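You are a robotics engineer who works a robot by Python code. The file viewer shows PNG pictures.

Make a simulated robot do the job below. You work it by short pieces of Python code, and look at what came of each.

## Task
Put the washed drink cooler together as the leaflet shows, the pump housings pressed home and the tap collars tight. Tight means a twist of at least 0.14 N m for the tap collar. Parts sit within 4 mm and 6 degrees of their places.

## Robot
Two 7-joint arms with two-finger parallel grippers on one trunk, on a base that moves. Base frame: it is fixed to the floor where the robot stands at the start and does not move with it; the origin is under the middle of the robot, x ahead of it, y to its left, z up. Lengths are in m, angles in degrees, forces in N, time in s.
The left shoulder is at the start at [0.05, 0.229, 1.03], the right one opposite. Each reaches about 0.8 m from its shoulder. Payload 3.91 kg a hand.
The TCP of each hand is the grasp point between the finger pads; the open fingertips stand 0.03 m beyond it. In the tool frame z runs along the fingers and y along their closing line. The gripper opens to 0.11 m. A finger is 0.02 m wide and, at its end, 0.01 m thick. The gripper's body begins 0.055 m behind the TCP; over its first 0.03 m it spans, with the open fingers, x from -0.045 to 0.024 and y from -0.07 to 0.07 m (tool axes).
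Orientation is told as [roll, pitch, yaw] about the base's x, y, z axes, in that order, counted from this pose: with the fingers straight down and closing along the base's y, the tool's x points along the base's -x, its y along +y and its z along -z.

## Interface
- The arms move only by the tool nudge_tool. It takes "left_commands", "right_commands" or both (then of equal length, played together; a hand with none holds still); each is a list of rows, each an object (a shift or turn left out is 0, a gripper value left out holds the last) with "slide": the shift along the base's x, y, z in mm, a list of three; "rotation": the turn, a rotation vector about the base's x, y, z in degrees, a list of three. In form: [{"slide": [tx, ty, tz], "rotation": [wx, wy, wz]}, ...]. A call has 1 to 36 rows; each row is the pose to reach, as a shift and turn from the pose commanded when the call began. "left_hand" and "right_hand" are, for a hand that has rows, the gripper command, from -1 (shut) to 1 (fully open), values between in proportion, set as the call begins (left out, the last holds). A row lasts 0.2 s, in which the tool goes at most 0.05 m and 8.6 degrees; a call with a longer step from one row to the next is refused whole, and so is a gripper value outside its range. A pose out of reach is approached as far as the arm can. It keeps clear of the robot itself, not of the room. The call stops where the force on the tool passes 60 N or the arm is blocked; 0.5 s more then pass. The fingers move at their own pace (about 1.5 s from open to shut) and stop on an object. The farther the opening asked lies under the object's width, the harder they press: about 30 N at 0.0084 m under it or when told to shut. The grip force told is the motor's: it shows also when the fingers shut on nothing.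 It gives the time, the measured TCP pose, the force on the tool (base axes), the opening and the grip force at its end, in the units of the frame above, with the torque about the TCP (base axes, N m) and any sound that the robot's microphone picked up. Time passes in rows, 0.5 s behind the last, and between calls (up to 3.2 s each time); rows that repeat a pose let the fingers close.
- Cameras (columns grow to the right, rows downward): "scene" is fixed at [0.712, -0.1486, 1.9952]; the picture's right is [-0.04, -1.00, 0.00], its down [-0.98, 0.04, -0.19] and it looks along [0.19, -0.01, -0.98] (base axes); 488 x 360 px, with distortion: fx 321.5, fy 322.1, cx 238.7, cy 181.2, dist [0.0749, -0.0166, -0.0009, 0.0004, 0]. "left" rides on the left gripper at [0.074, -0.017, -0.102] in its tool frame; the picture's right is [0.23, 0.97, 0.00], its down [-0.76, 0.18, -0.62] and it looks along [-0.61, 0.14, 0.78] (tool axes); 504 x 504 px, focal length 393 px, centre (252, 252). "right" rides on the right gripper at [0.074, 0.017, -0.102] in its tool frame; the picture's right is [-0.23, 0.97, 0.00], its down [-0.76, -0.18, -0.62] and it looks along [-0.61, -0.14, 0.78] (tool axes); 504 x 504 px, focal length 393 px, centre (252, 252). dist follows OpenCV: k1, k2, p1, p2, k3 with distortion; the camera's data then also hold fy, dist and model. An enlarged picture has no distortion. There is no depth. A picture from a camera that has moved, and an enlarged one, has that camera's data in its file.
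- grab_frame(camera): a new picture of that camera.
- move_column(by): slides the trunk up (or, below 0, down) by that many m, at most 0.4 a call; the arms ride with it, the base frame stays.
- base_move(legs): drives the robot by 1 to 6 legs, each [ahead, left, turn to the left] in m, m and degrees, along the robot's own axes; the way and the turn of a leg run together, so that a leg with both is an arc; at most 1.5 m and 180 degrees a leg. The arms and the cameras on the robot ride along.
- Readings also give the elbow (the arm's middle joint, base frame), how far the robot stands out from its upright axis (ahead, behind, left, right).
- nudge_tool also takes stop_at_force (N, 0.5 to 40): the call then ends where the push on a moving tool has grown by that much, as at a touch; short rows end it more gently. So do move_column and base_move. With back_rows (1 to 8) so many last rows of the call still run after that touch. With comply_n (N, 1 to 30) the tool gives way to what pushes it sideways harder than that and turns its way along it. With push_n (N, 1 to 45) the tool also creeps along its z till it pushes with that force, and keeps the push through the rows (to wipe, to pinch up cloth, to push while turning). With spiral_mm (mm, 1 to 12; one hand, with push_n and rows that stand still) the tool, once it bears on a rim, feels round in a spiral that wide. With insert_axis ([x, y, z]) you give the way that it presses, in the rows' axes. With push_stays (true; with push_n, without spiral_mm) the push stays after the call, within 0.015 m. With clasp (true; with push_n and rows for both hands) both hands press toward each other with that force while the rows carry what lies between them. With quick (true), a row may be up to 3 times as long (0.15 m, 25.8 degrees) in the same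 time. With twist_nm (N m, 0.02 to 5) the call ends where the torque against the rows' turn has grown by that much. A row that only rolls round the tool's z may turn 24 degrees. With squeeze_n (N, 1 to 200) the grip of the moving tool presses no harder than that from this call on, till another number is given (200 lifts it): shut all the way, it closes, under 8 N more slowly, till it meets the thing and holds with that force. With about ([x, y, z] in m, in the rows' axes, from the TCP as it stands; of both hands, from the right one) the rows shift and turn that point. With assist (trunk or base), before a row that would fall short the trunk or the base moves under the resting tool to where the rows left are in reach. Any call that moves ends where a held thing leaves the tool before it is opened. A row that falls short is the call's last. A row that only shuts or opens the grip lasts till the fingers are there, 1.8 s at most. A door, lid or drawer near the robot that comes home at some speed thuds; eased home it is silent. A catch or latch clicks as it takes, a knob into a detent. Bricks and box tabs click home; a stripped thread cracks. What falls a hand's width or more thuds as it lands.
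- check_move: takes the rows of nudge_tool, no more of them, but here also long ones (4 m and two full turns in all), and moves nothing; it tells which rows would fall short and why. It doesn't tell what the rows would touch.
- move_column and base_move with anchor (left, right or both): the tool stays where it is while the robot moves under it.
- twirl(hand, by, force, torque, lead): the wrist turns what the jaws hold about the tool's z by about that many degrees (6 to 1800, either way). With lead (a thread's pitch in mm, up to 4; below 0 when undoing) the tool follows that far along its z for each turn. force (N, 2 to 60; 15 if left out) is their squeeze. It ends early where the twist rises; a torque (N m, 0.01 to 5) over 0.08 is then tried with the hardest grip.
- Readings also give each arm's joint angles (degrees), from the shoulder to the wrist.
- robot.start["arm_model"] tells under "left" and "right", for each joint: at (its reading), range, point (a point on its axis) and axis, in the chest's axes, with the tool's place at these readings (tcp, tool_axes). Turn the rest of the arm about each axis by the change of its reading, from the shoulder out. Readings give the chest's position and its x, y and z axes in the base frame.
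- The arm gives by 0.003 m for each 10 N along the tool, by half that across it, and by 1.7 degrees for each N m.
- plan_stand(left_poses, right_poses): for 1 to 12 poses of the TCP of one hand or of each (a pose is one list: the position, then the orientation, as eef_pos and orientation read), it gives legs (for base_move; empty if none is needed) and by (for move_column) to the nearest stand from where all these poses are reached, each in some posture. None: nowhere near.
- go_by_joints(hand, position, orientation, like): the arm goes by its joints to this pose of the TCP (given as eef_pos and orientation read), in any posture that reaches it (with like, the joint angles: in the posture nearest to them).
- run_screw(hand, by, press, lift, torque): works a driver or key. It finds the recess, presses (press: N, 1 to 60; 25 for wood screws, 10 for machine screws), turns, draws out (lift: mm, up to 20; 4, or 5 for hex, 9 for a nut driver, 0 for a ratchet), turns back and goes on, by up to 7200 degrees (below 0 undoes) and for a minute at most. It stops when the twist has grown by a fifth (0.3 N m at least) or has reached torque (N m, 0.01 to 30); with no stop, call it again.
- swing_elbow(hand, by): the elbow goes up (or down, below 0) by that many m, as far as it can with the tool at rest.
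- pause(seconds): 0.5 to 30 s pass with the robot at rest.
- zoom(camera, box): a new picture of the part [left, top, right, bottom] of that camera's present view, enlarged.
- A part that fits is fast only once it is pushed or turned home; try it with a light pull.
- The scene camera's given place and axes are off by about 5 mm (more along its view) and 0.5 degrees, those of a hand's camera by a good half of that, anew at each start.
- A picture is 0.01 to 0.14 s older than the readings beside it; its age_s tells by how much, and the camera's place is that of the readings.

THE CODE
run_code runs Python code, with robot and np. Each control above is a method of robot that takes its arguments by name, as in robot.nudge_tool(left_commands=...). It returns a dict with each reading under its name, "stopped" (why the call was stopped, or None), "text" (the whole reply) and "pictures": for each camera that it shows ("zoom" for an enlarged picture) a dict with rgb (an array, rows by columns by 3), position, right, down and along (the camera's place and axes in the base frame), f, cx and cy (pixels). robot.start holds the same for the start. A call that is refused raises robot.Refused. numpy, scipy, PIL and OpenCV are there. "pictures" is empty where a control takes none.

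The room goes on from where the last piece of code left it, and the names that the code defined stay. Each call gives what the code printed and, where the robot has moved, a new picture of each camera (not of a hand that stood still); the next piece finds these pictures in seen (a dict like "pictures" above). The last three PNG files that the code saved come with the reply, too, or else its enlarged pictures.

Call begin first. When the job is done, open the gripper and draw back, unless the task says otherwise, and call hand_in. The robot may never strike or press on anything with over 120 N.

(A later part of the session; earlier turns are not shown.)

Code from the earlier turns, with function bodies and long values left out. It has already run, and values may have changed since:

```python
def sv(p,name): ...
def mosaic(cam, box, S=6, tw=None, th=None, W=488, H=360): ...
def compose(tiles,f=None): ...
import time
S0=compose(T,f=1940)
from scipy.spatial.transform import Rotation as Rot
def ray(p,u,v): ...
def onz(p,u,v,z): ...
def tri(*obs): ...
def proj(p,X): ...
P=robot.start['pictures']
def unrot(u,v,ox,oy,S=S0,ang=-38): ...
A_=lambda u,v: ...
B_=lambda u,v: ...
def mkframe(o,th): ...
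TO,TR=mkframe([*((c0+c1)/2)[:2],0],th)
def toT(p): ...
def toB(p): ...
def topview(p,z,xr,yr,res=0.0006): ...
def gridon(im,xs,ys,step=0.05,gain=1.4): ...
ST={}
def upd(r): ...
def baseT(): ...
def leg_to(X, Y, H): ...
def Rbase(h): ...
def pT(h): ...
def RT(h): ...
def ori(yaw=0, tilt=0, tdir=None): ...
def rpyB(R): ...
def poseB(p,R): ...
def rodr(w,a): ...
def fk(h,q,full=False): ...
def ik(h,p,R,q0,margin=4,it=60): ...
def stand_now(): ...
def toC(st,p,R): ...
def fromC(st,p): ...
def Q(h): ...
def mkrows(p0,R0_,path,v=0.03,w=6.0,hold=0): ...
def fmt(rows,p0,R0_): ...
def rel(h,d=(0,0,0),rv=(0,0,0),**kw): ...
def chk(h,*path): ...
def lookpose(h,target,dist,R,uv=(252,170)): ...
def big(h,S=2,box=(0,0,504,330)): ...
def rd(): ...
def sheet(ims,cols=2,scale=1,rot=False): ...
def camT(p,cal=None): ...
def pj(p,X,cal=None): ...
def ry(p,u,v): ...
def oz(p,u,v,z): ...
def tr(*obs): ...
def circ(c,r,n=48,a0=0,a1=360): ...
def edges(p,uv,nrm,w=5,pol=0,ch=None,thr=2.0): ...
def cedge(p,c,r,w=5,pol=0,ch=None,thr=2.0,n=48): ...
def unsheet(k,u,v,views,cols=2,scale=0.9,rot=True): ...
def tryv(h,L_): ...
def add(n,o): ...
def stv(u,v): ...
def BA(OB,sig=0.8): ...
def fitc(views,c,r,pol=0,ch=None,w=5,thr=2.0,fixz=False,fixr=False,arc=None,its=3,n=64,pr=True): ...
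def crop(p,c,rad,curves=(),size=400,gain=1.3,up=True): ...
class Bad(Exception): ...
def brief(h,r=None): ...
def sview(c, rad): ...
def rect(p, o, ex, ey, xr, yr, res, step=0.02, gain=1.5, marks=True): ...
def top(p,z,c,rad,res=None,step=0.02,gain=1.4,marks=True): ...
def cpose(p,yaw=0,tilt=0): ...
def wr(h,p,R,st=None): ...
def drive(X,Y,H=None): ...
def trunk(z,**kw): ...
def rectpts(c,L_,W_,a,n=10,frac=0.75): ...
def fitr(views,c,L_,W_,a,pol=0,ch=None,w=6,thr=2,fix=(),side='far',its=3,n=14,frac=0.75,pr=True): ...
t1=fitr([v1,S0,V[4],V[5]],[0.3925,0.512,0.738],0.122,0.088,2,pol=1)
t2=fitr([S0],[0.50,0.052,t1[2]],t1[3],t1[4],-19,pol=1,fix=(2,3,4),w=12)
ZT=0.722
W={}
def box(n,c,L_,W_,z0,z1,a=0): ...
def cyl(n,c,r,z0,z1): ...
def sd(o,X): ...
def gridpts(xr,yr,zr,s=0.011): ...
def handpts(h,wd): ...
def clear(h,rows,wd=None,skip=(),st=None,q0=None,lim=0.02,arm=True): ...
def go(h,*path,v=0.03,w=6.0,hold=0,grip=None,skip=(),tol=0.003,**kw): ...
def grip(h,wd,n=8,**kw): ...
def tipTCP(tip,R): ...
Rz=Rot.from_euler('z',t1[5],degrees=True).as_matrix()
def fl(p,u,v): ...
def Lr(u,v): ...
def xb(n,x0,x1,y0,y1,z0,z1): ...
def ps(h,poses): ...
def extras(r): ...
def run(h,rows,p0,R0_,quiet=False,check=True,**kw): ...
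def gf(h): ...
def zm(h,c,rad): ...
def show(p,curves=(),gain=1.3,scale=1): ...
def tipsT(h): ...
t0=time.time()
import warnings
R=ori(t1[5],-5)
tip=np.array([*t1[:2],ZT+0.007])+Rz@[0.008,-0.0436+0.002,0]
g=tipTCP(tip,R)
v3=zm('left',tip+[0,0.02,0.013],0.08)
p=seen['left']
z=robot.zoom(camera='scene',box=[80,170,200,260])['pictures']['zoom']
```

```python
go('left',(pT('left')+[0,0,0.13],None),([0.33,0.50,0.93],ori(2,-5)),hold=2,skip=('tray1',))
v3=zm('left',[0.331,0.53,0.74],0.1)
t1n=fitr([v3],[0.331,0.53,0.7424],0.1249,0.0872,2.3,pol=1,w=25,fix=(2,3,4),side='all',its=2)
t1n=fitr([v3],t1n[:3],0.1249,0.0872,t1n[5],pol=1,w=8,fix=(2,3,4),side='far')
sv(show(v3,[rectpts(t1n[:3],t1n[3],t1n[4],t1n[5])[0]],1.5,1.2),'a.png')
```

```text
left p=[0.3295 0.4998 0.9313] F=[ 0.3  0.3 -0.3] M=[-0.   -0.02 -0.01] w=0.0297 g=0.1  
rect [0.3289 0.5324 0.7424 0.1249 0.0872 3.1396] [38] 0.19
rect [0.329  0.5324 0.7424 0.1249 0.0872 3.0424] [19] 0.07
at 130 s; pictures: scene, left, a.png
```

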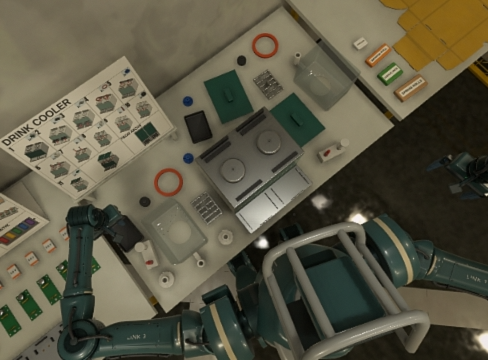

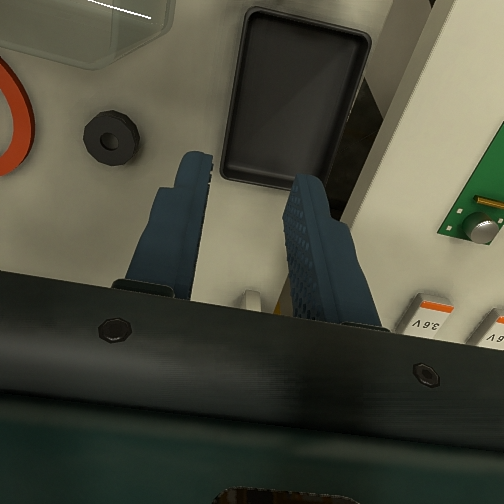

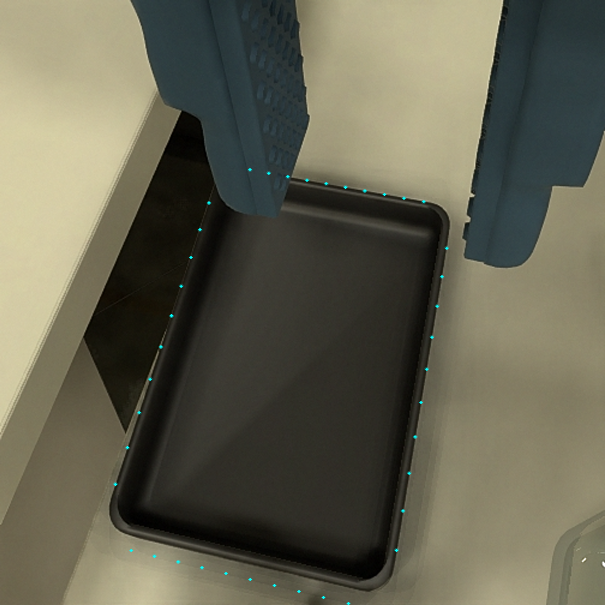

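```python
t1=fitr([v3],[0.3314,0.5324,0.7424],0.12,0.087,3,pol=1,w=6,fix=(2,),side='all')
box('tray1',t1,0.12,0.087,ZT,0.742,t1[5]); Rz=Rot.from_euler('z',t1[5],degrees=True).as_matrix()
R=ori(t1[5],-5); tip=np.array([*t1[:2],ZT+0.007])+Rz@[0.012,-t1[4]/2+0.002,0]; g=tipTCP(tip,R); print(g,clear('left',[(g,R)]))
go('left',(g+[0,0,0.15],R)); go('left',(g+[0,0,0.03],R),hold=2)
v4=zm('left',tip+[0,0.02,0.013],0.07)
sv(show(v4,[rectpts(t1[:3],t1[3],t1[4],t1[5])[0],tipsT('left')],1.5,1.2),'a.png')
```

```text
rect [0.3308 0.5325 0.7424 0.1213 0.0873 3.1851] [46] 0.04
[0.3477 0.4917 0.7589] {('fing', 'table'): 0.0061, ('cam', 'bowl1'): 0.0076, ('fing', 'tray1'): -0.0079}
left p=[0.3468 0.492  0.9079] F=[0.2 0.7 0.4] M=[-0.01  0.01  0.02] w=0.0297 g=0.0  
left p=[0.3481 0.4916 0.7884] F=[-1.   0.5 -0.2] M=[ 0.    0.   -0.02] w=0.0297 g=0.0
at 132 s; pictures: scene, left, a.png
```

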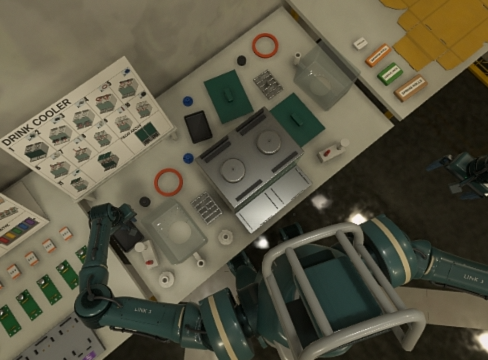

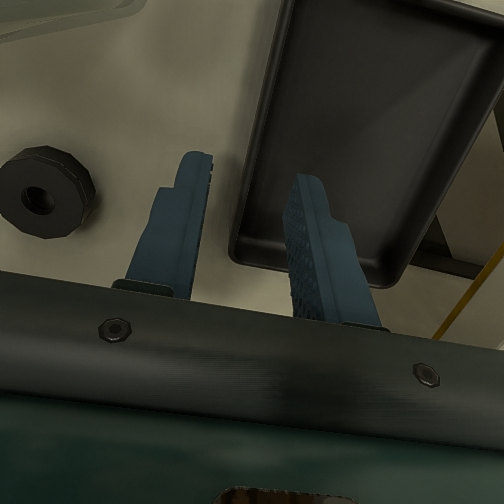

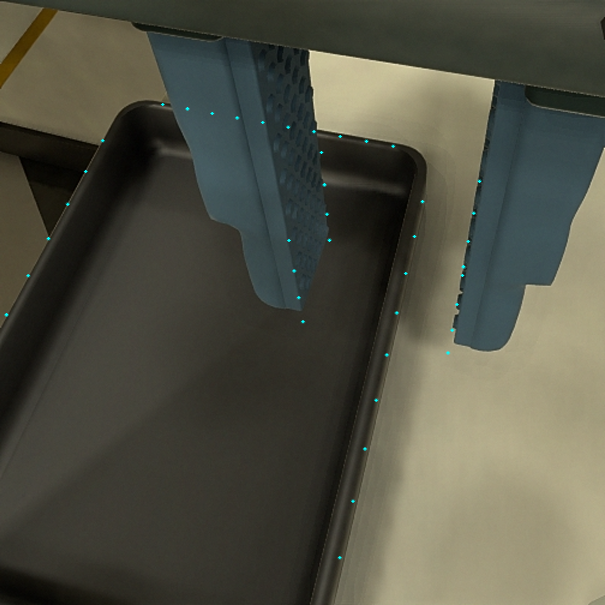

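```python
r=go('left',(g+[0,0,0.002],R),(g-[0,0,0.008],R),v=0.003,stop_at_force=3,skip=('tray1','table'))
print('tip z',tipsT('left')[:,2].min())
rel('left',(0,0,0.003),skip='all')
grip('left',0,squeeze_n=25)
v4=zm('left',tip+[0,0.02,0.013],0.07)
sv(show(v4,[rectpts(t1[:3],t1[3],t1[4],t1[5])[0]],1.5,1),'a.png')
```

```text
near {('cam', 'bowl1'): 0.0072}
left p=[0.3486 0.4909 0.7552] F=[0.  0.4 0.8] M=[ 0.01 -0.01  0.03] w=0.0297 g=0.0 STOP stopped in row 14 (left hand): the force on the tool changed by as much as was asked; the commanded pose now lies on the row's line, as far along as the tool got ["stopped in row 14 (left hand): the force on the tool changed by as much as was asked; the commanded pose now lies on the row's line, as far along as the tool got"]
tip z 0.7243920353507396
left p=[0.3476 0.4918 0.7572] F=[-0.3  0.1  0.2] M=[-0.03 -0.02  0.  ] w=0.0297 g=0.1  
left p=[0.3481 0.4914 0.758 ] F=[0.3 0.7 0.7] M=[0.06 0.03 0.02] w=0.0022 g=29.4
at 139 s; pictures: scene, left, a.png
```

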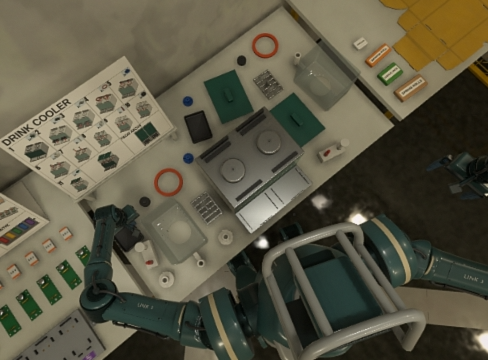

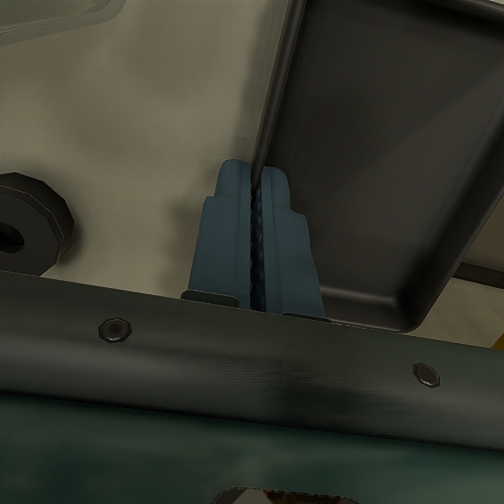

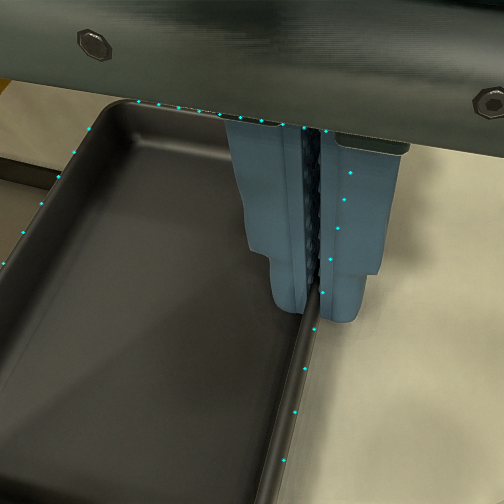

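```python
HELD={}
def rz(a): return Rot.from_euler('z',a,degrees=True).as_matrix()
def take(h,name,c,a,pts):
    p,R=pT(h),RT(h); HELD[h]=dict(n=name,c=R.T@(np.array(c)-p),R=R.T@rz(a),pts=np.array(pts)); W.pop(name,None)
def tcp_for(h,c,a):
    H_=HELD[h]; R=rz(a)@H_['R'].T; return np.array(c)-R@H_['c'],R
def objpose(h):
    H_=HELD[h]; return pT(h)+RT(h)@H_['c'],RT(h)@H_['R']
_hp=handpts
def handpts(h,wd):
    d=_hp(h,wd)
    if h in HELD: H_=HELD[h]; X=H_['c']+H_['pts']@H_['R'].T; d['held']=(X,np.zeros(len(X)))
    return d
def extras(r): return [l for l in r['text'].split('\n') if not l.startswith(('t:','left_','right_','trunk travel','robot x','stands out','chest ','left joints allow','right joints allow','stops so far')) and l!=r['stopped']]
def brief(h,r=None):
    r=r or ST
    f=TR.T@np.array(r.get(h+'_mean force',r[h+'_contact_force']) if (h+'_mean force') in r['text'] else r[h+'_contact_force']); mo=TR.T@np.array(r[h+'_moment'])
    print(f"{h} p={pT(h)} F={np.round(f,1)} M={np.round(mo,2)} w={r[h+'_gripper_width']} g={r[h+'_grip_force']}",('STOP '+str(r['stopped']).split('; the commanded')[0]) if r['stopped'] else '',extras(r) or '')
TRAYP=gridpts((-0.06,0.06),(-0.0435,0.0435),(0,0.02))
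take('left','tray1',[t1[0],t1[1],ZT],t1[5],TRAYP)
rel('left',(0,0,0.03),skip='all',v=0.015,hold=3)
rel('left',(0,0,0.23),skip=('table',))
go('left',([0.22,0.40,1.03],None))
drive(-0.30,0.10); drive(-0.30,-0.12,0)
print(pT('left'),pT('right'))
p,R=tcp_for('left',[0.079,0.0785,0.742],-90); print(p,wr('left',p,R),clear('left',[(p,R)]))
go('left',([0.06,0.10,1.03],ori(-40,-5)),([0.025,p[1],0.98],R),([0.025,p[1],0.85],R),hold=2)
v5=zm('left',[0.07,0.07,0.78],0.12); sv(show(v5,[rectpts(objpose('left')[0]+[0,0,0.02],0.1213,0.0873,-90)[0]],1.5,1.3),'a.png')
```

```text
left p=[0.3491 0.4913 0.7876] F=[-0.2  0.4 -0.1] M=[-0.04  0.    0.03] w=0.0022 g=29.5  
near {('held', 'nbL'): 0.0069}
left p=[0.347  0.4914 1.0179] F=[ 0.   0.2 -0.2] M=[-0.01  0.01  0.02] w=0.0022 g=29.7  
left p=[0.2218 0.4005 1.0296] F=[-0.3 -0.2 -0.5] M=[-0.02  0.01  0.02] w=0.0022 g=30.0  
stand [ -0.305   0.101 -13.98    1.161]
stand [-0.301 -0.119 -0.48   1.162]
[0.0547 0.2096 1.0297] [-0.1793 -0.6468  1.0694]
[0.037  0.0635 0.778 ] (0.352, -0.194) {('body', 'mach'): 0.0184, ('held', 'mach'): 0.0035, ('fing', 'shelf'): 0.0052, ('held', 'shelf'): 0.0}
left p=[0.0248 0.0641 0.8501] F=[ 0.5 -0.1 -0.9] M=[-0.03 -0.01 -0.01] w=0.0022 g=29.9
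at 155 s; pictures: scene, right, left, a.png
```

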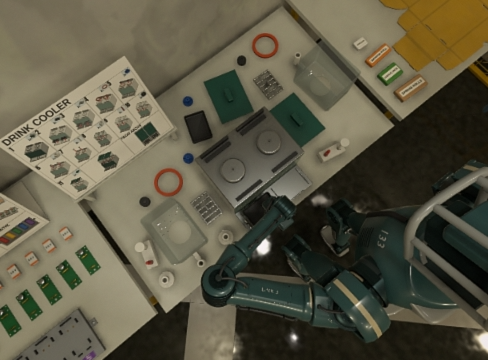

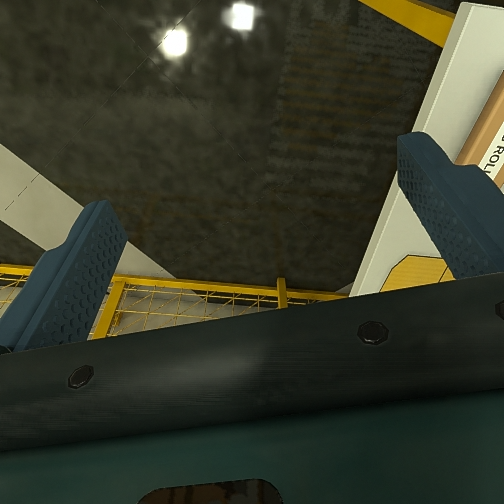

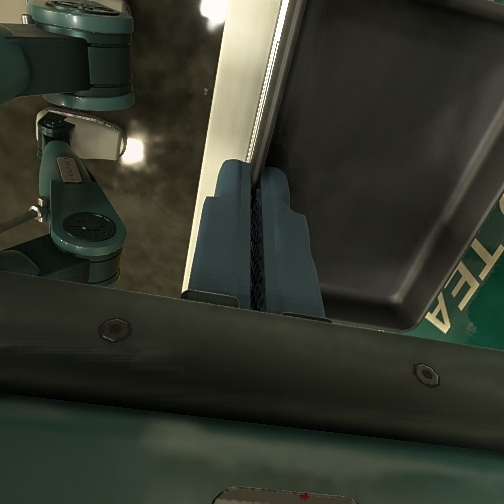

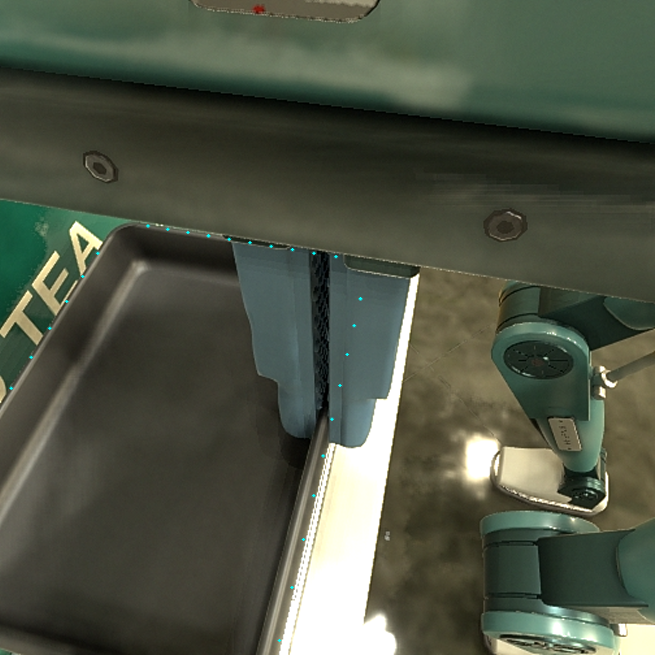

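```python
def sz(c,rad):
    u,v=proj(P['scene'],toB(c)); d=np.linalg.norm(toB(c)-P['scene']['position']); hp=max(30,321.5*rad/d*1.3)
    b=[float(max(0,u-hp*1.355)),float(max(0,v-hp)),float(min(488,u+hp*1.355)),float(min(360,v+hp))]
    z=robot.zoom(camera='scene',box=b)['pictures']['zoom']; z['cam']='scene'; return z
z=sz([0.1,0,0.742],0.2)
sv(sheet([top(z,0.742,(0.17,-0.05),0.15,step=0.05,gain=1.1),top(S0,0.742,(0.17,-0.05),0.15,step=0.05,gain=1.1)]),'a.png')
go('left',(p+[-0.001,0,0.05],R),(p+[0,0,0.018],R),v=0.012,hold=2,tol=0.001)
```

```text
near {('held', 'mach'): 0.0035}
left p=[0.0374 0.0626 0.795 ] F=[ 0.1  0.4 -1.1] M=[-0.03  0.03 -0.02] w=0.0022 g=29.5
at 156 s; pictures: scene, left, a.png
```

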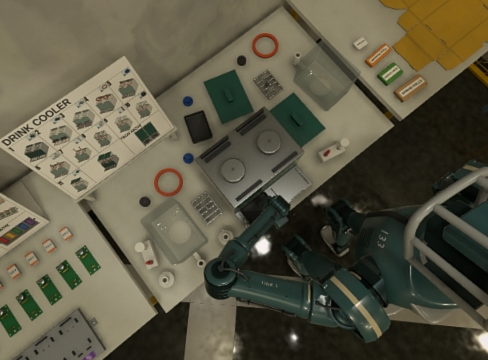

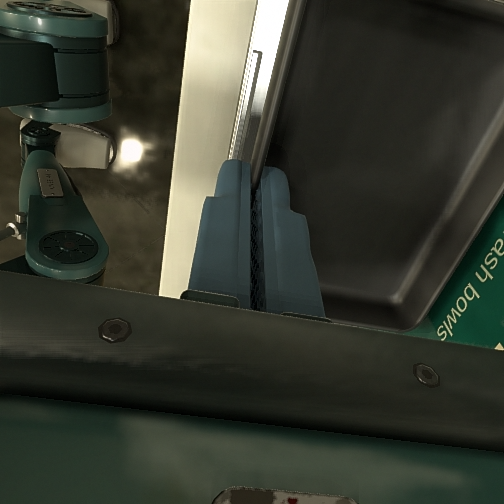

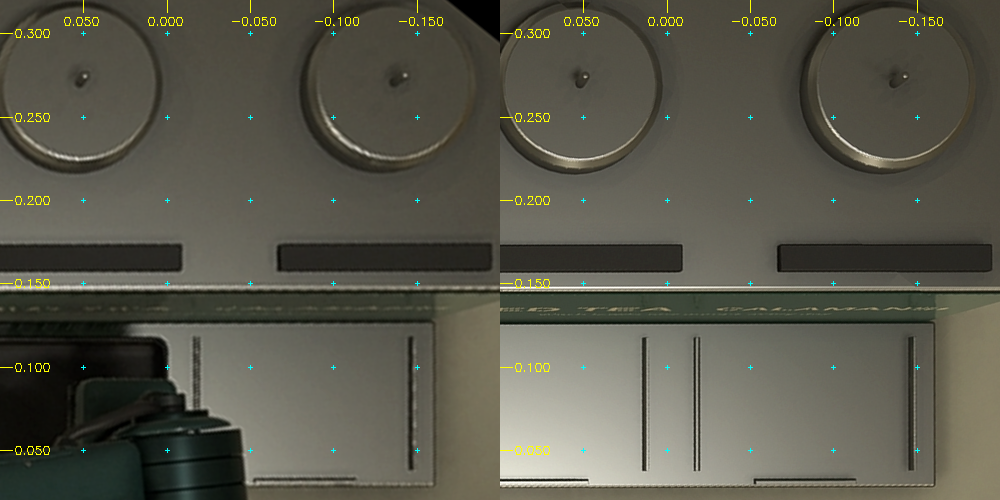

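```python
r=go('left',(p-[0,0,0.012],R),v=0.003,stop_at_force=3,skip='all'); print(objpose('left')[0])
```

```text
left p=[0.037  0.0643 0.7779] F=[-0.5  0.6  0.4] M=[-0.02  0.04  0.01] w=0.0022 g=30.1 STOP stopped in row 8 (left hand): the force on the tool changed by as much as was asked 
[0.0792 0.0792 0.7422]
at 159 s; pictures: scene, left
```

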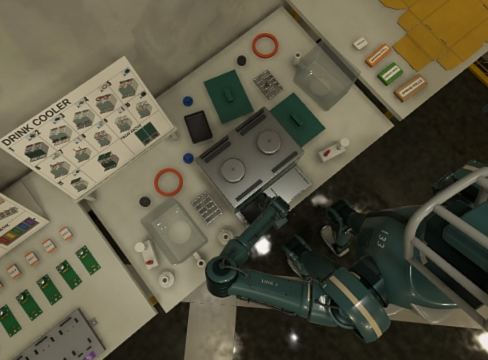

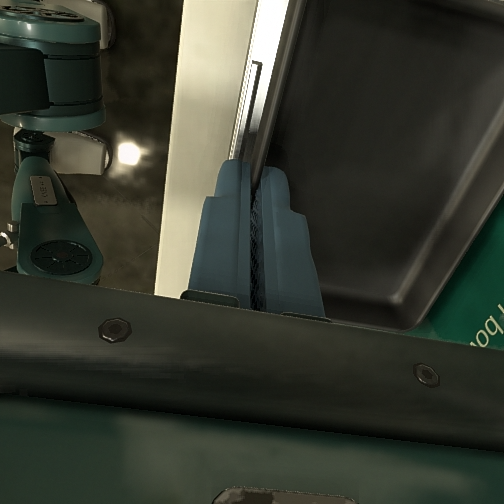

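```python
grip('left',0.022); HELD.pop('left'); box('trayL',(0.079,0.0785),0.087,0.121,0.742,0.762)
rel('left',(0,0,0.05),skip='all',v=0.015)
go('left',([0.02,0.07,0.95],None),lookpose('left',[0.08,0.06,0.75],0.34,ori(-30,-12)),grip=0.11,hold=2)
v6=zm('left',[0.08,0.07,0.75],0.11); v7=sz([0.08,0.07,0.75],0.08)
sv(sheet([top(v6,0.745,(0.08,0.075),(0.07,0.09),0.0003,gain=1.6),top(v7,0.745,(0.08,0.075),(0.07,0.09),0.0003,gain=1.1)]),'a.png')
tl=fitr([v6],[0.079,0.0785,0.7624],0.1213,0.0873,-90,pol=1,w=5,fix=(2,3,4),side='far')
```

```text
left p=[0.0372 0.0641 0.778 ] F=[0.2 0.2 0.2] M=[-0.02  0.    0.03] w=0.0218 g=0.1  
left p=[0.0367 0.0636 0.8273] F=[-0.3 -0.4  0.2] M=[-0.02 -0.03  0.03] w=0.0218 g=0.0  
left p=[0.0439 0.0617 0.9636] F=[ 0.  -0.8  0. ] M=[-0.01  0.02  0.01] w=0.1099 g=0.1  
rect [  0.0777   0.0781   0.7624   0.1213   0.0873 -90.5254] [37] 0.13
at 166 s; pictures: scene, left, a.png
```

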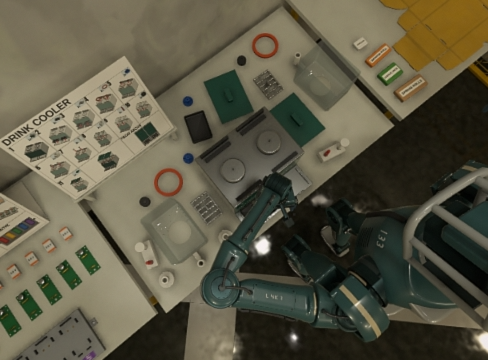

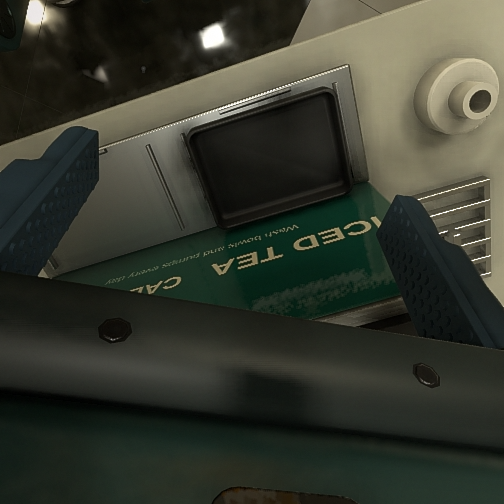

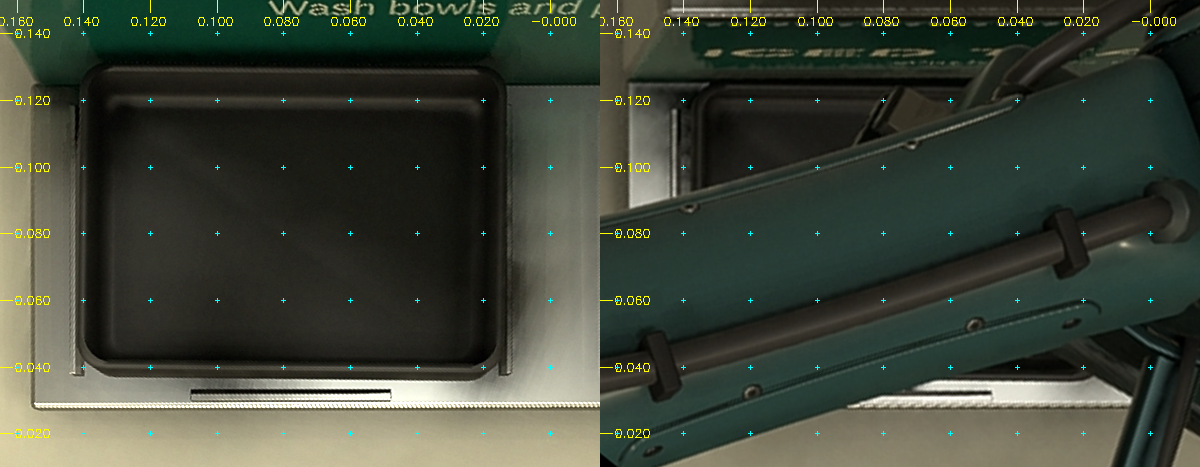

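```python
QN={'left':np.array([90,45,-85,90,95,-90,45.]),'right':np.array([85,45,-80,90,-90,95,-110.])}
def ev(h,st,p,R,wd=0.03,skip=('table',),lim=0.03):
    q,e=ik(h,*toC(st,p,R),QN[h],margin=2); el=fromC(st,fk(h,q,True)[2][3])
    print(np.round(st,3),wr(h,p,R,st),'q',np.round(q),'e',round(e,3),'elb',np.round(el,2),clear(h,[(p,R)],wd,skip=skip,st=st,q0=q,lim=lim))
for tilt in(0,8,15):
    R=ori(t2[5],tilt); tip=np.array([*t2[:2],ZT+0.005])+rz(t2[5])@[0.01,-0.0416,0]; g=tipTCP(tip,R)
    for st in((-0.27,0.0,-60,1.2),(-0.27,0.0,-60,1.15)): ev('left',st,g,R,skip=('table','tray2'))
```

```text
[ -0.27   0.   -60.     1.2 ] (0.604, -0.253) q [ 54.  59. -96.  25. 118. -59.   0.] e 0 elb [0.25 0.08 1.1 ] {('fing', 'lid2'): 0.0261}
[ -0.27   0.   -60.     1.15] (0.585, -0.203) q [ 62.  69. -98.  41. 110. -61.   9.] e 0 elb [0.25 0.11 1.09] {('fing', 'lid2'): 0.0261}
[ -0.27   0.   -60.     1.2 ] (0.578, -0.255) q [  56.   69. -100.   46.  112.  -44.   12.] e 0 elb [0.25 0.12 1.12] {('cam', 'mach'): 0.0248, ('fing', 'lid2'): 0.0261}
[ -0.27   0.   -60.     1.15] (0.558, -0.205) q [  64.   76. -101.   56.  104.  -49.   18.] e 0 elb [0.25 0.15 1.11] {('cam', 'mach'): 0.0248, ('fing', 'lid2'): 0.0261}
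[ -0.27   0.   -60.     1.2 ] (0.558, -0.26) q [  57.   73. -104.   56.  104.  -33.   22.] e 0 elb [0.25 0.14 1.14] {('cam', 'mach'): 0.0106, ('fing', 'lid2'): 0.0261}
[ -0.27   0.   -60.     1.15] (0.536, -0.21) q [  64.   80. -103.   65.   96.  -39.   27.] e 0 elb [0.25 0.17 1.12] {('cam', 'mach'): 0.0106, ('fore', 'fence'): 0.0259, ('fing', 'lid2'): 0.0261}
at 166 s; pictures: none, as the robot has not moved
```

```python
go('left',([0.06,0.1,1.08],ori(-10,0)),cpose([0.38,0.36,-0.07],20,0),grip=0.03)
drive(-0.30,0.0); drive(-0.30,0.0,-60); drive(-0.27,0.0)
print(pT('left'),pT('right'),ST['stands out'])
R=ori(t2[5],8)
go('left',([0.33,0.0,1.06],R),([0.47,0.03,1.03],R),([0.47,0.03,0.96],R),hold=2); print(Q('left'),toT(ST['left_elbow']))
v8=big('left',2); sv(show(v8,[rectpts(t2[:3],0.1213,0.0873,t2[5])[0]]),'a.png')
```

```text
left p=[0.0835 0.2364 1.0861] F=[0.7 0.8 1. ] M=[-0.02  0.03  0.01] w=0.0301 g=0.0  
stand [-0.302  0.001 -0.08   1.16 ]
stand [ -0.3     0.003 -60.28    1.161]
stand [ -0.273  -0.001 -60.28    1.16 ]
[ 0.2286 -0.1555  1.0865] [-0.6666 -0.3718  1.0699] [0.429, 0.295, 0.587, 0.576]
left p=[0.4701 0.0307 0.9605] F=[ 0.3 -0.3 -0.6] M=[0.03 0.   0.02] w=0.0301 g=0.0  
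[ 111.    96.7 -109.9   80.5   84.2  -83.3   25.6] [0.2133 0.2354 1.1457]
at 178 s; pictures: scene, right, left, a.png
```

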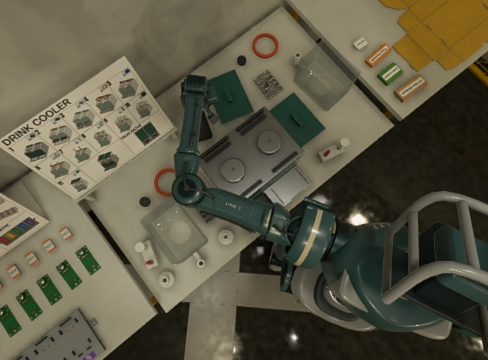

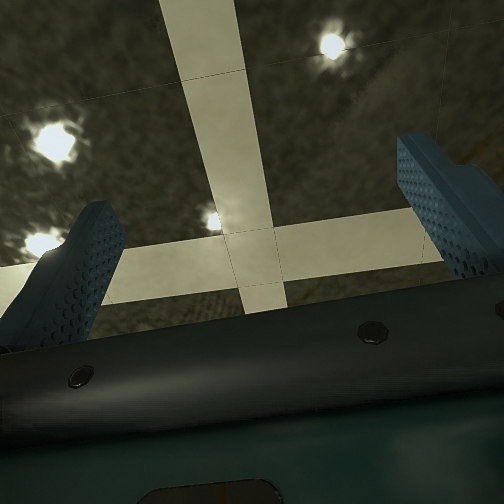

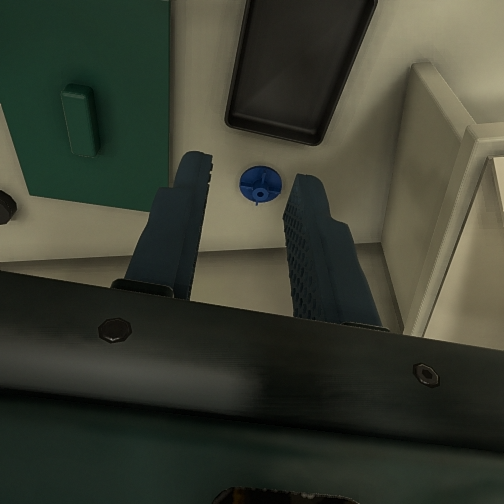

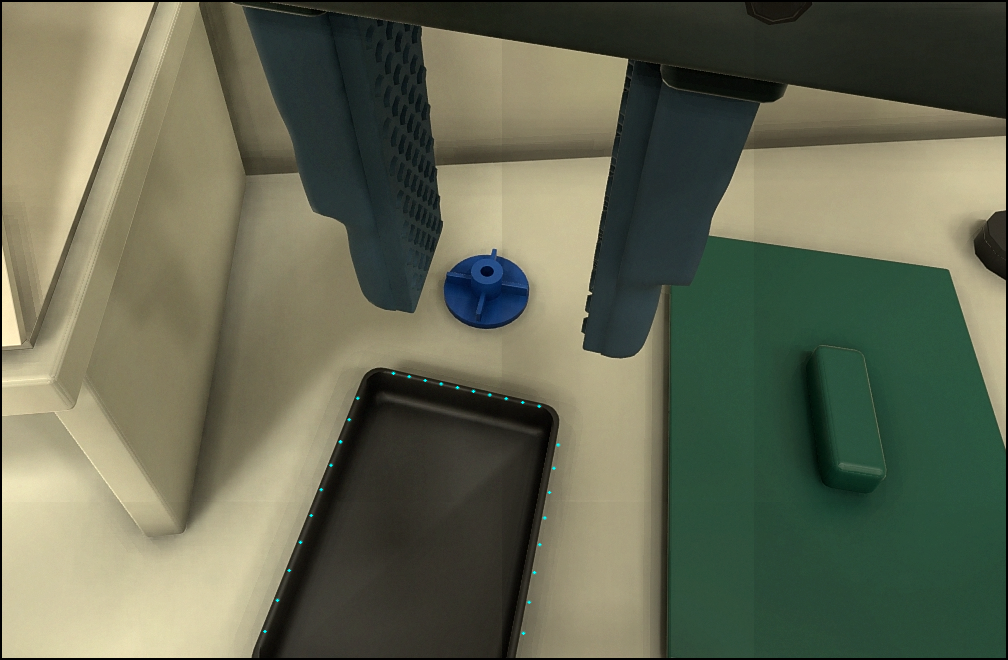

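```python
t2=fitr([v8,S0],[0.504,0.051,0.7424],0.1213,0.0873,-19,pol=1,w=8,fix=(2,3,4),side='far')
box('tray2',t2,0.1213,0.0873,ZT,0.742,t2[5])
R=ori(t2[5],8); tip=np.array([*t2[:2],ZT+0.0065])+rz(t2[5])@[0.008,-0.0416,0]; g=tipTCP(tip,R)
go('left',(g+[0,0,0.15],R),(g+[0,0,0.03],R),hold=2); print(toT(ST['left_elbow']))
v4=zm('left',tip+[0,0.03,0.013],0.09)
t2b=fitr([v4],t2[:3],0.1213,0.0873,t2[5],pol=1,w=10,fix=(2,3,4),side='far')
sv(show(v4,[rectpts(t2[:3],t2[3],t2[4],t2[5])[0],tipsT('left')],1.5,1),'a.png')
```

```text
rect [  0.504    0.0509   0.7424   0.1213   0.0873 -18.8119] [23, 42] 0.25
left p=[0.4936 0.0101 0.7868] F=[ 0.4 -0.4 -0.9] M=[0.03 0.02 0.  ] w=0.0301 g=0.1  
[0.2532 0.1511 1.1355]
rect [  0.5035   0.0522   0.7424   0.1213   0.0873 -18.8707] [17] 0.0
at 180 s; pictures: scene, left, a.png
```

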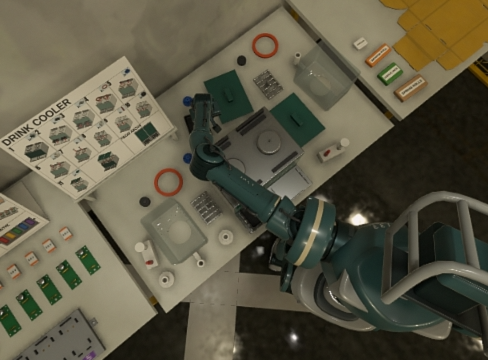

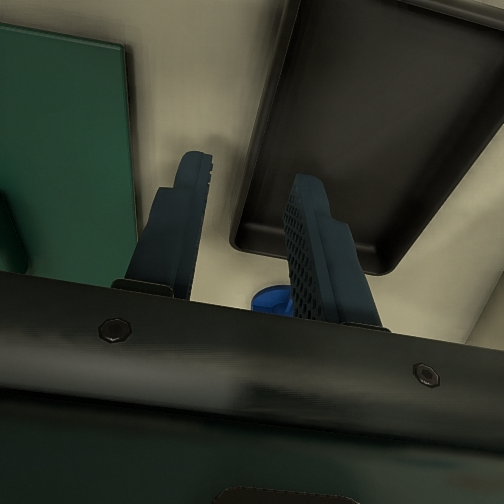

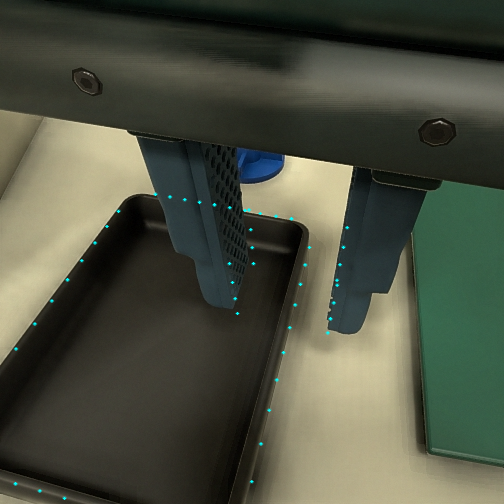

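```python
g2=g+[0.0003,0.0008,0]
r=go('left',(g2,R),v=0.004,stop_at_force=3,skip=('tray2','table'))
grip('left',0,squeeze_n=25)
take('left','tray2',[0.5038,0.0515,ZT],-18.85,TRAYP)
print(HELD['left']['c']); HELD['left']['c'][1]=0.0420
rel('left',(0,0,0.03),skip='all',v=0.015,hold=3)
go('left',(pT('left')+[-0.005,-0.005,0.25],None),skip=('table',))
go('left',([0.30,-0.02,1.06],None),([0.22,-0.12,1.06],ori(-50,8)))
drive(-0.31,-0.05); drive(-0.31,-0.05,0); drive(-0.30,-0.28)
print(pT('left'),pT('right'))
```

```text
left p=[0.4939 0.0119 0.7591] F=[-1.  -0.2  0.5] M=[ 0.04 -0.03  0.03] w=0.0301 g=0.0  
left p=[0.494  0.0118 0.7592] F=[-0.1 -0.1  0.1] M=[-0.03 -0.    0.  ] w=0.002 g=30.1  
[0.0087 0.0408 0.0363]
left p=[0.495  0.0093 0.7896] F=[-0.1  0.2 -0.3] M=[ 0.   -0.01 -0.04] w=0.002 g=30.0  
left p=[0.4891 0.0065 1.04  ] F=[ 0.5  0.2 -0.5] M=[-0.05  0.01  0.  ] w=0.002 g=29.9  
left p=[ 0.2205 -0.1204  1.0592] F=[0.6 0.5 0.3] M=[0.01 0.03 0.  ] w=0.002 g=30.3  
stand [ -0.308  -0.052 -60.08    1.157]
stand [-0.312 -0.044 -0.18   1.157]
stand [-0.298 -0.285 -0.18   1.157]
[0.0498 0.0835 1.0593] [-0.1807 -0.8117  1.0682]
at 199 s; pictures: scene, right, left
```

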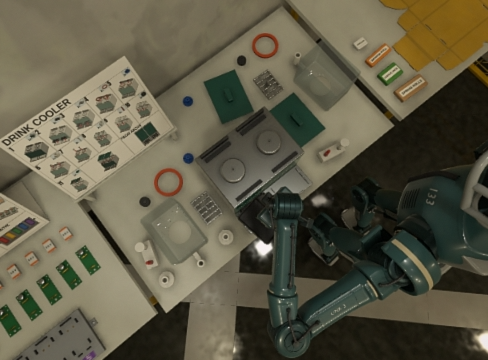

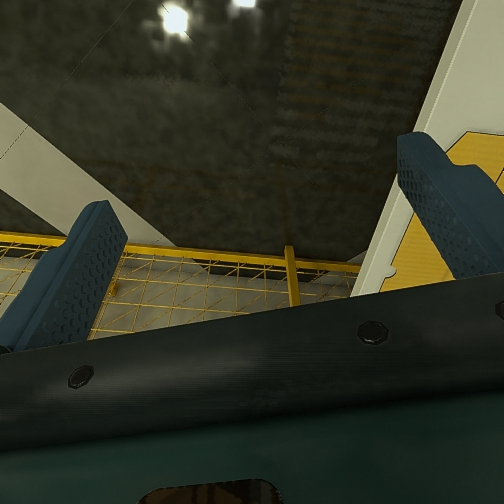

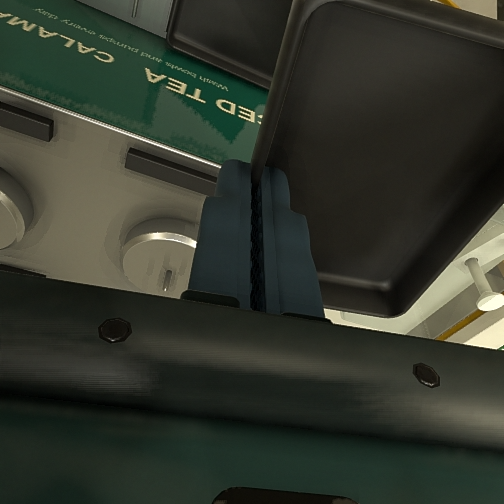

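```python
p,R=tcp_for('left',[0.079,-0.0818,0.742],-90); print(p,clear('left',[(p,R)]))
go('left',([0.025,p[1],1.0],R),([0.025,p[1],0.85],R))
go('left',(p+[-0.001,0,0.05],R),(p+[0,0,0.015],R),v=0.012,hold=2,tol=0.001)
r=go('left',(p-[0,0,0.012],R),v=0.003,stop_at_force=3,skip='all'); print(objpose('left')[0])
```

```text
[ 0.0371 -0.0854  0.7792] {('body', 'mach'): 0.0187, ('held', 'mach'): 0.0035, ('fing', 'shelf'): 0.0061, ('held', 'shelf'): 0.0}
left p=[ 0.0248 -0.0866  0.8516] F=[ 0.5  0.  -0.6] M=[ 0.02  0.05 -0.02] w=0.002 g=30.2  
near {('held', 'mach'): 0.0035}
left p=[ 0.0359 -0.0853  0.7916] F=[-0.  -0.  -1.2] M=[ 0.03  0.02 -0.01] w=0.002 g=30.5  
left p=[ 0.0378 -0.0848  0.7785] F=[ 0.1 -0.4  1.1] M=[-0.02  0.07  0.01] w=0.002 g=29.6 STOP stopped in row 7 (left hand): the force on the tool changed by as much as was asked 
[ 0.0798 -0.0811  0.7414]
at 207 s; pictures: scene, left
```

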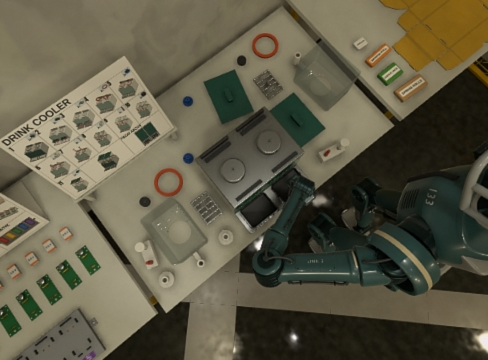

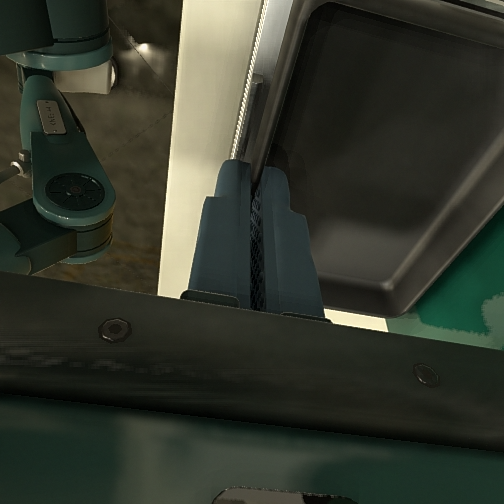

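```python
grip('left',0.022); HELD.pop('left'); box('trayR',(0.079,-0.0818),0.087,0.121,0.742,0.762)
rel('left',(0,0,0.05),skip='all',v=0.015)
go('left',([0.02,-0.08,0.95],None),lookpose('left',[0.08,-0.06,0.75],0.34,ori(-15,-12)),grip=0.11,hold=2)
v6=big('left',2)
sv(top(v6,0.745,(0.08,-0.01),(0.07,0.16),0.0003,gain=1.6),'a.png')
tr_=fitr([v6],[0.079,-0.0818,0.7624],0.1213,0.0873,-90,pol=1,w=5,fix=(2,3,4),side='far')
go('left',([0.06,0.0,1.06],ori(-15,0)))
drive(-0.30,0.0)
go('left',lookpose('left',[0.216,0.23,0.73],0.33,ori(-10,-10)),hold=2)
vg=[zm('left',[0.216,0.23,0.735],0.08)]
go('left',lookpose('left',[0.216,0.23,0.73],0.36,ori(-15,15)),hold=2)
vg.append(zm('left',[0.216,0.23,0.735],0.08))
sv(sheet([show(v,gain=1.5,scale=1.4) for v in vg]),'b.png')
```

```text
left p=[ 0.037  -0.0846  0.7799] F=[ 0.   0.2 -0. ] M=[-0.    0.03 -0.02] w=0.022 g=0.0  
left p=[ 0.0365 -0.0839  0.8296] F=[-0.7  0.3  0.4] M=[-0.01  0.04 -0.02] w=0.022 g=0.1  
left p=[ 0.0446 -0.0703  0.9629] F=[-0.1  0.5  0.1] M=[-0.01 -0.02 -0.02] w=0.1093 g=0.0  
rect [  0.0789  -0.0789   0.7624   0.1213   0.0873 -89.8447] [38] 0.07
left p=[ 0.0616 -0.0004  1.0603] F=[-0.5  0.6  0.2] M=[0.01 0.02 0.01] w=0.1093 g=0.1  
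stand [-0.298  0.001 -0.18   1.154]
near {('fing', 'mach'): -0.0041}
Traceback (most recent call last):
  File "code47", line 10, in <module>
    go('left',lookpose('left',[0.216,0.23,0.73],0.33,ori(-10,-10)),hold=2)
    ~~^^^^^^^^^^^^^^^^^^^^^^^^^^^^^^^^^^^^^^^^^^^^^^^^^^^^^^^^^^^^^^^^^^^^
  File "code24", line 58, in go
    if any(d<tol for d in c.values()): raise Bad('clearance')
                                       ^^^^^^^^^^^^^^^^^^^^^^
Bad: clearance
at 219 s; pictures: scene, right, left, a.png
```

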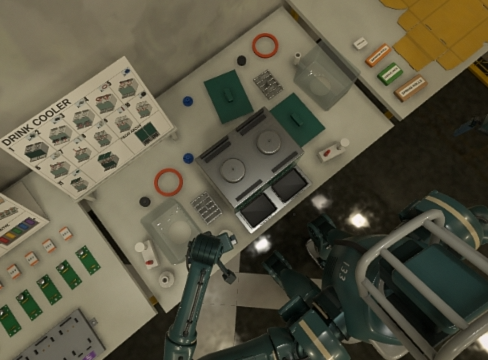

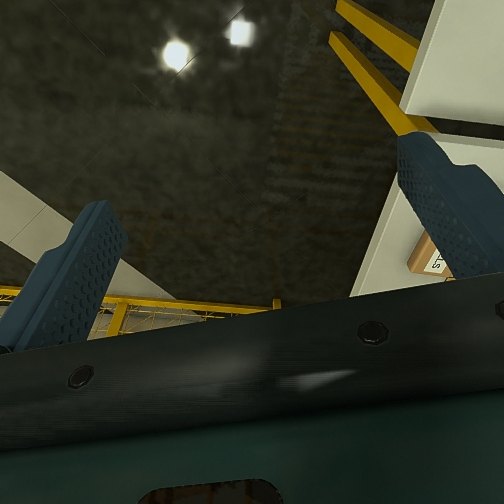

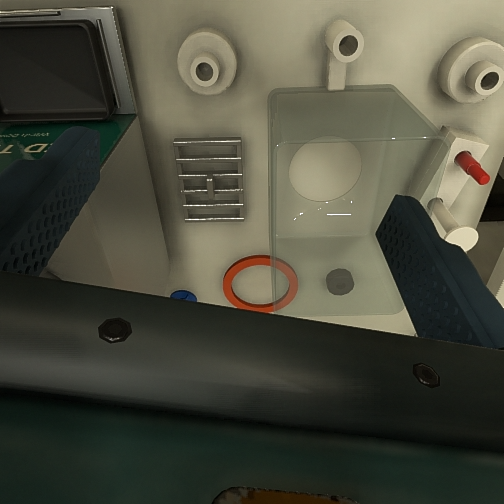

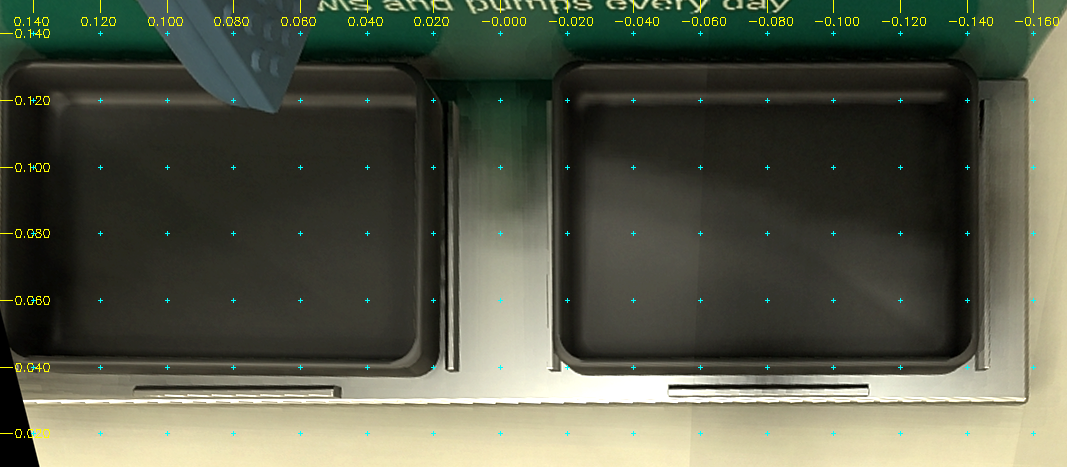

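```python
go('left',([0.06,0.24,1.0],ori(-5,5)),hold=2)
vg=[zm('left',[0.216,0.23,0.735],0.08)]
go('left',([0.19,0.25,0.99],ori(-10,-15)),hold=2)
vg.append(zm('left',[0.216,0.23,0.735],0.08))
sv(sheet([show(v,gain=1.5,scale=1.4) for v in vg]),'b.png')
sv(sheet([top(v,0.732,(0.216,0.229),(0.07,0.05),0.00025,0.01,1.6) for v in vg+[S0]],3),'c.png')
```

```text
left p=[0.0583 0.2399 0.9988] F=[ 0.2 -0.4 -0.3] M=[0. 0. 0.] w=0.1093 g=0.1  
left p=[0.1897 0.2493 0.9908] F=[ 0.3  0.2 -0.3] M=[ 0.    0.02 -0.01] w=0.1093 g=0.1
at 222 s; pictures: scene, left, b.png, c.png
```

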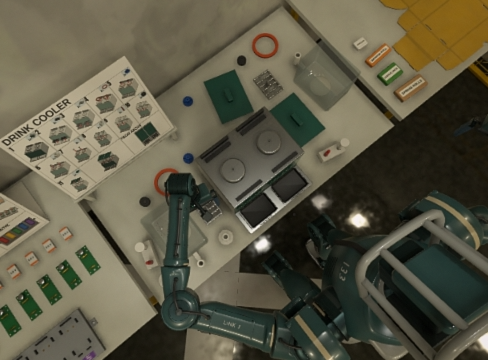

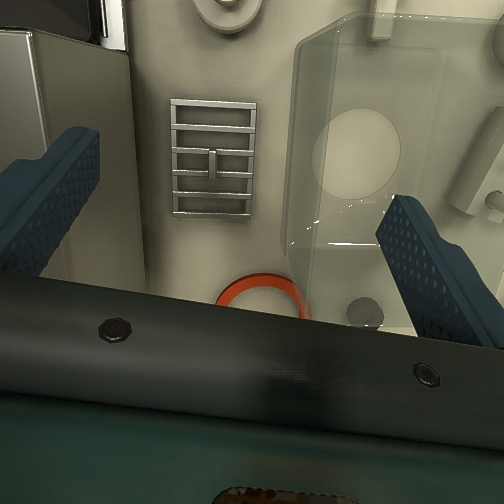

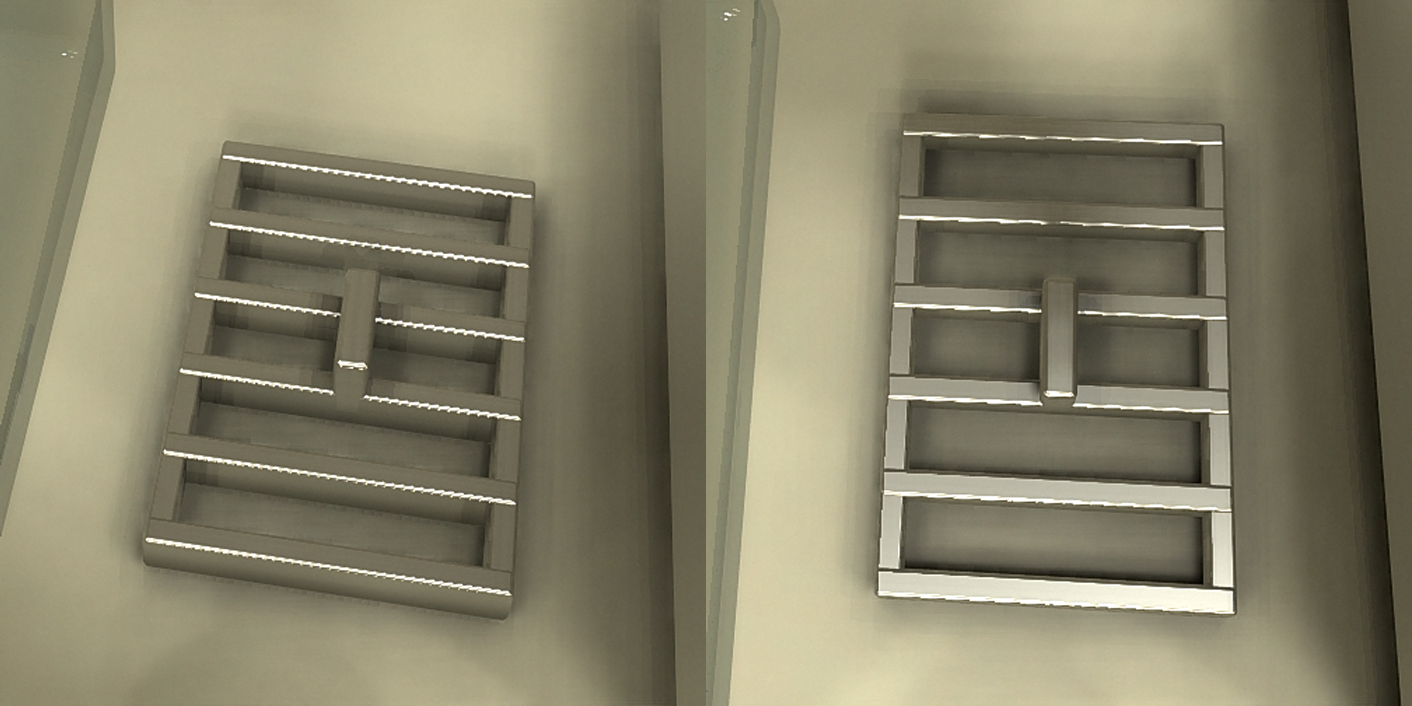

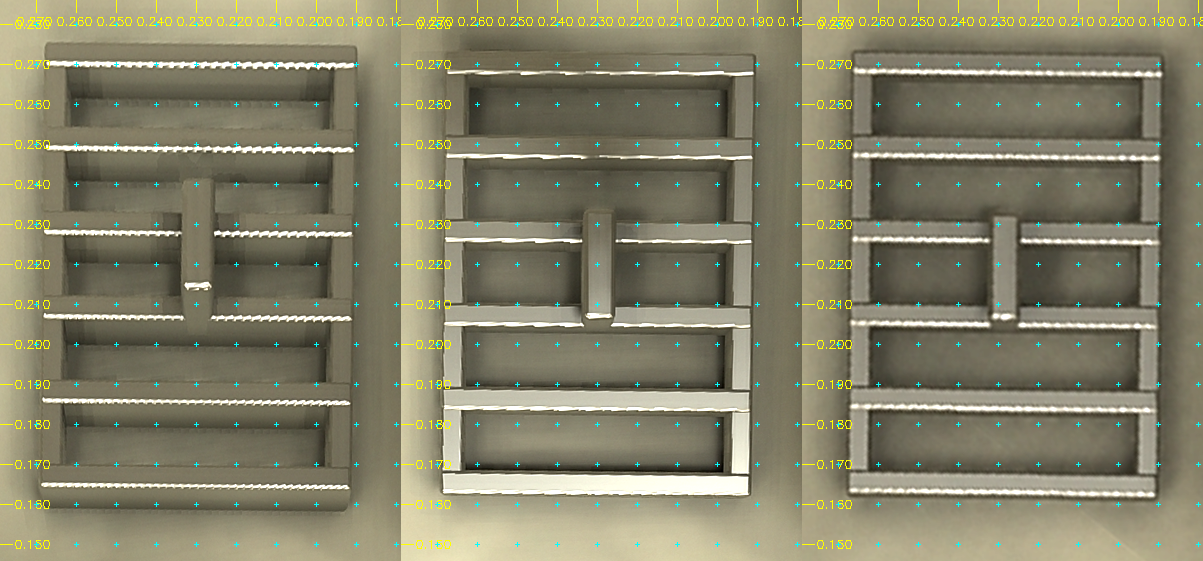

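```python
g1=np.array([0.2175,0.229,0.7345]); a1=-0.5
R=ori(a1,5); tip=np.array([0.2175,0.229,0.7365]); g=tipTCP(tip,R)
go('left',([0.19,0.229,0.99],ori(0,45)),grip=0.03,hold=6)
p,Rr=pT('left'),RT('left'); z=sz(p-0.07*Rr[:,2],0.09)
sv(sheet([rect(z,p+Rr[:,0]*x,Rr[:,2],Rr[:,1],(-0.15,0.04),(-0.09,0.09),0.0003,0.02,2.2) for x in(-0.02,)]),'a.png')
```

```text
left p=[0.1901 0.2299 0.9894] F=[0.2 0.2 0.3] M=[-0.04  0.   -0.01] w=0.0303 g=0.1
at 226 s; pictures: scene, left, a.png
```

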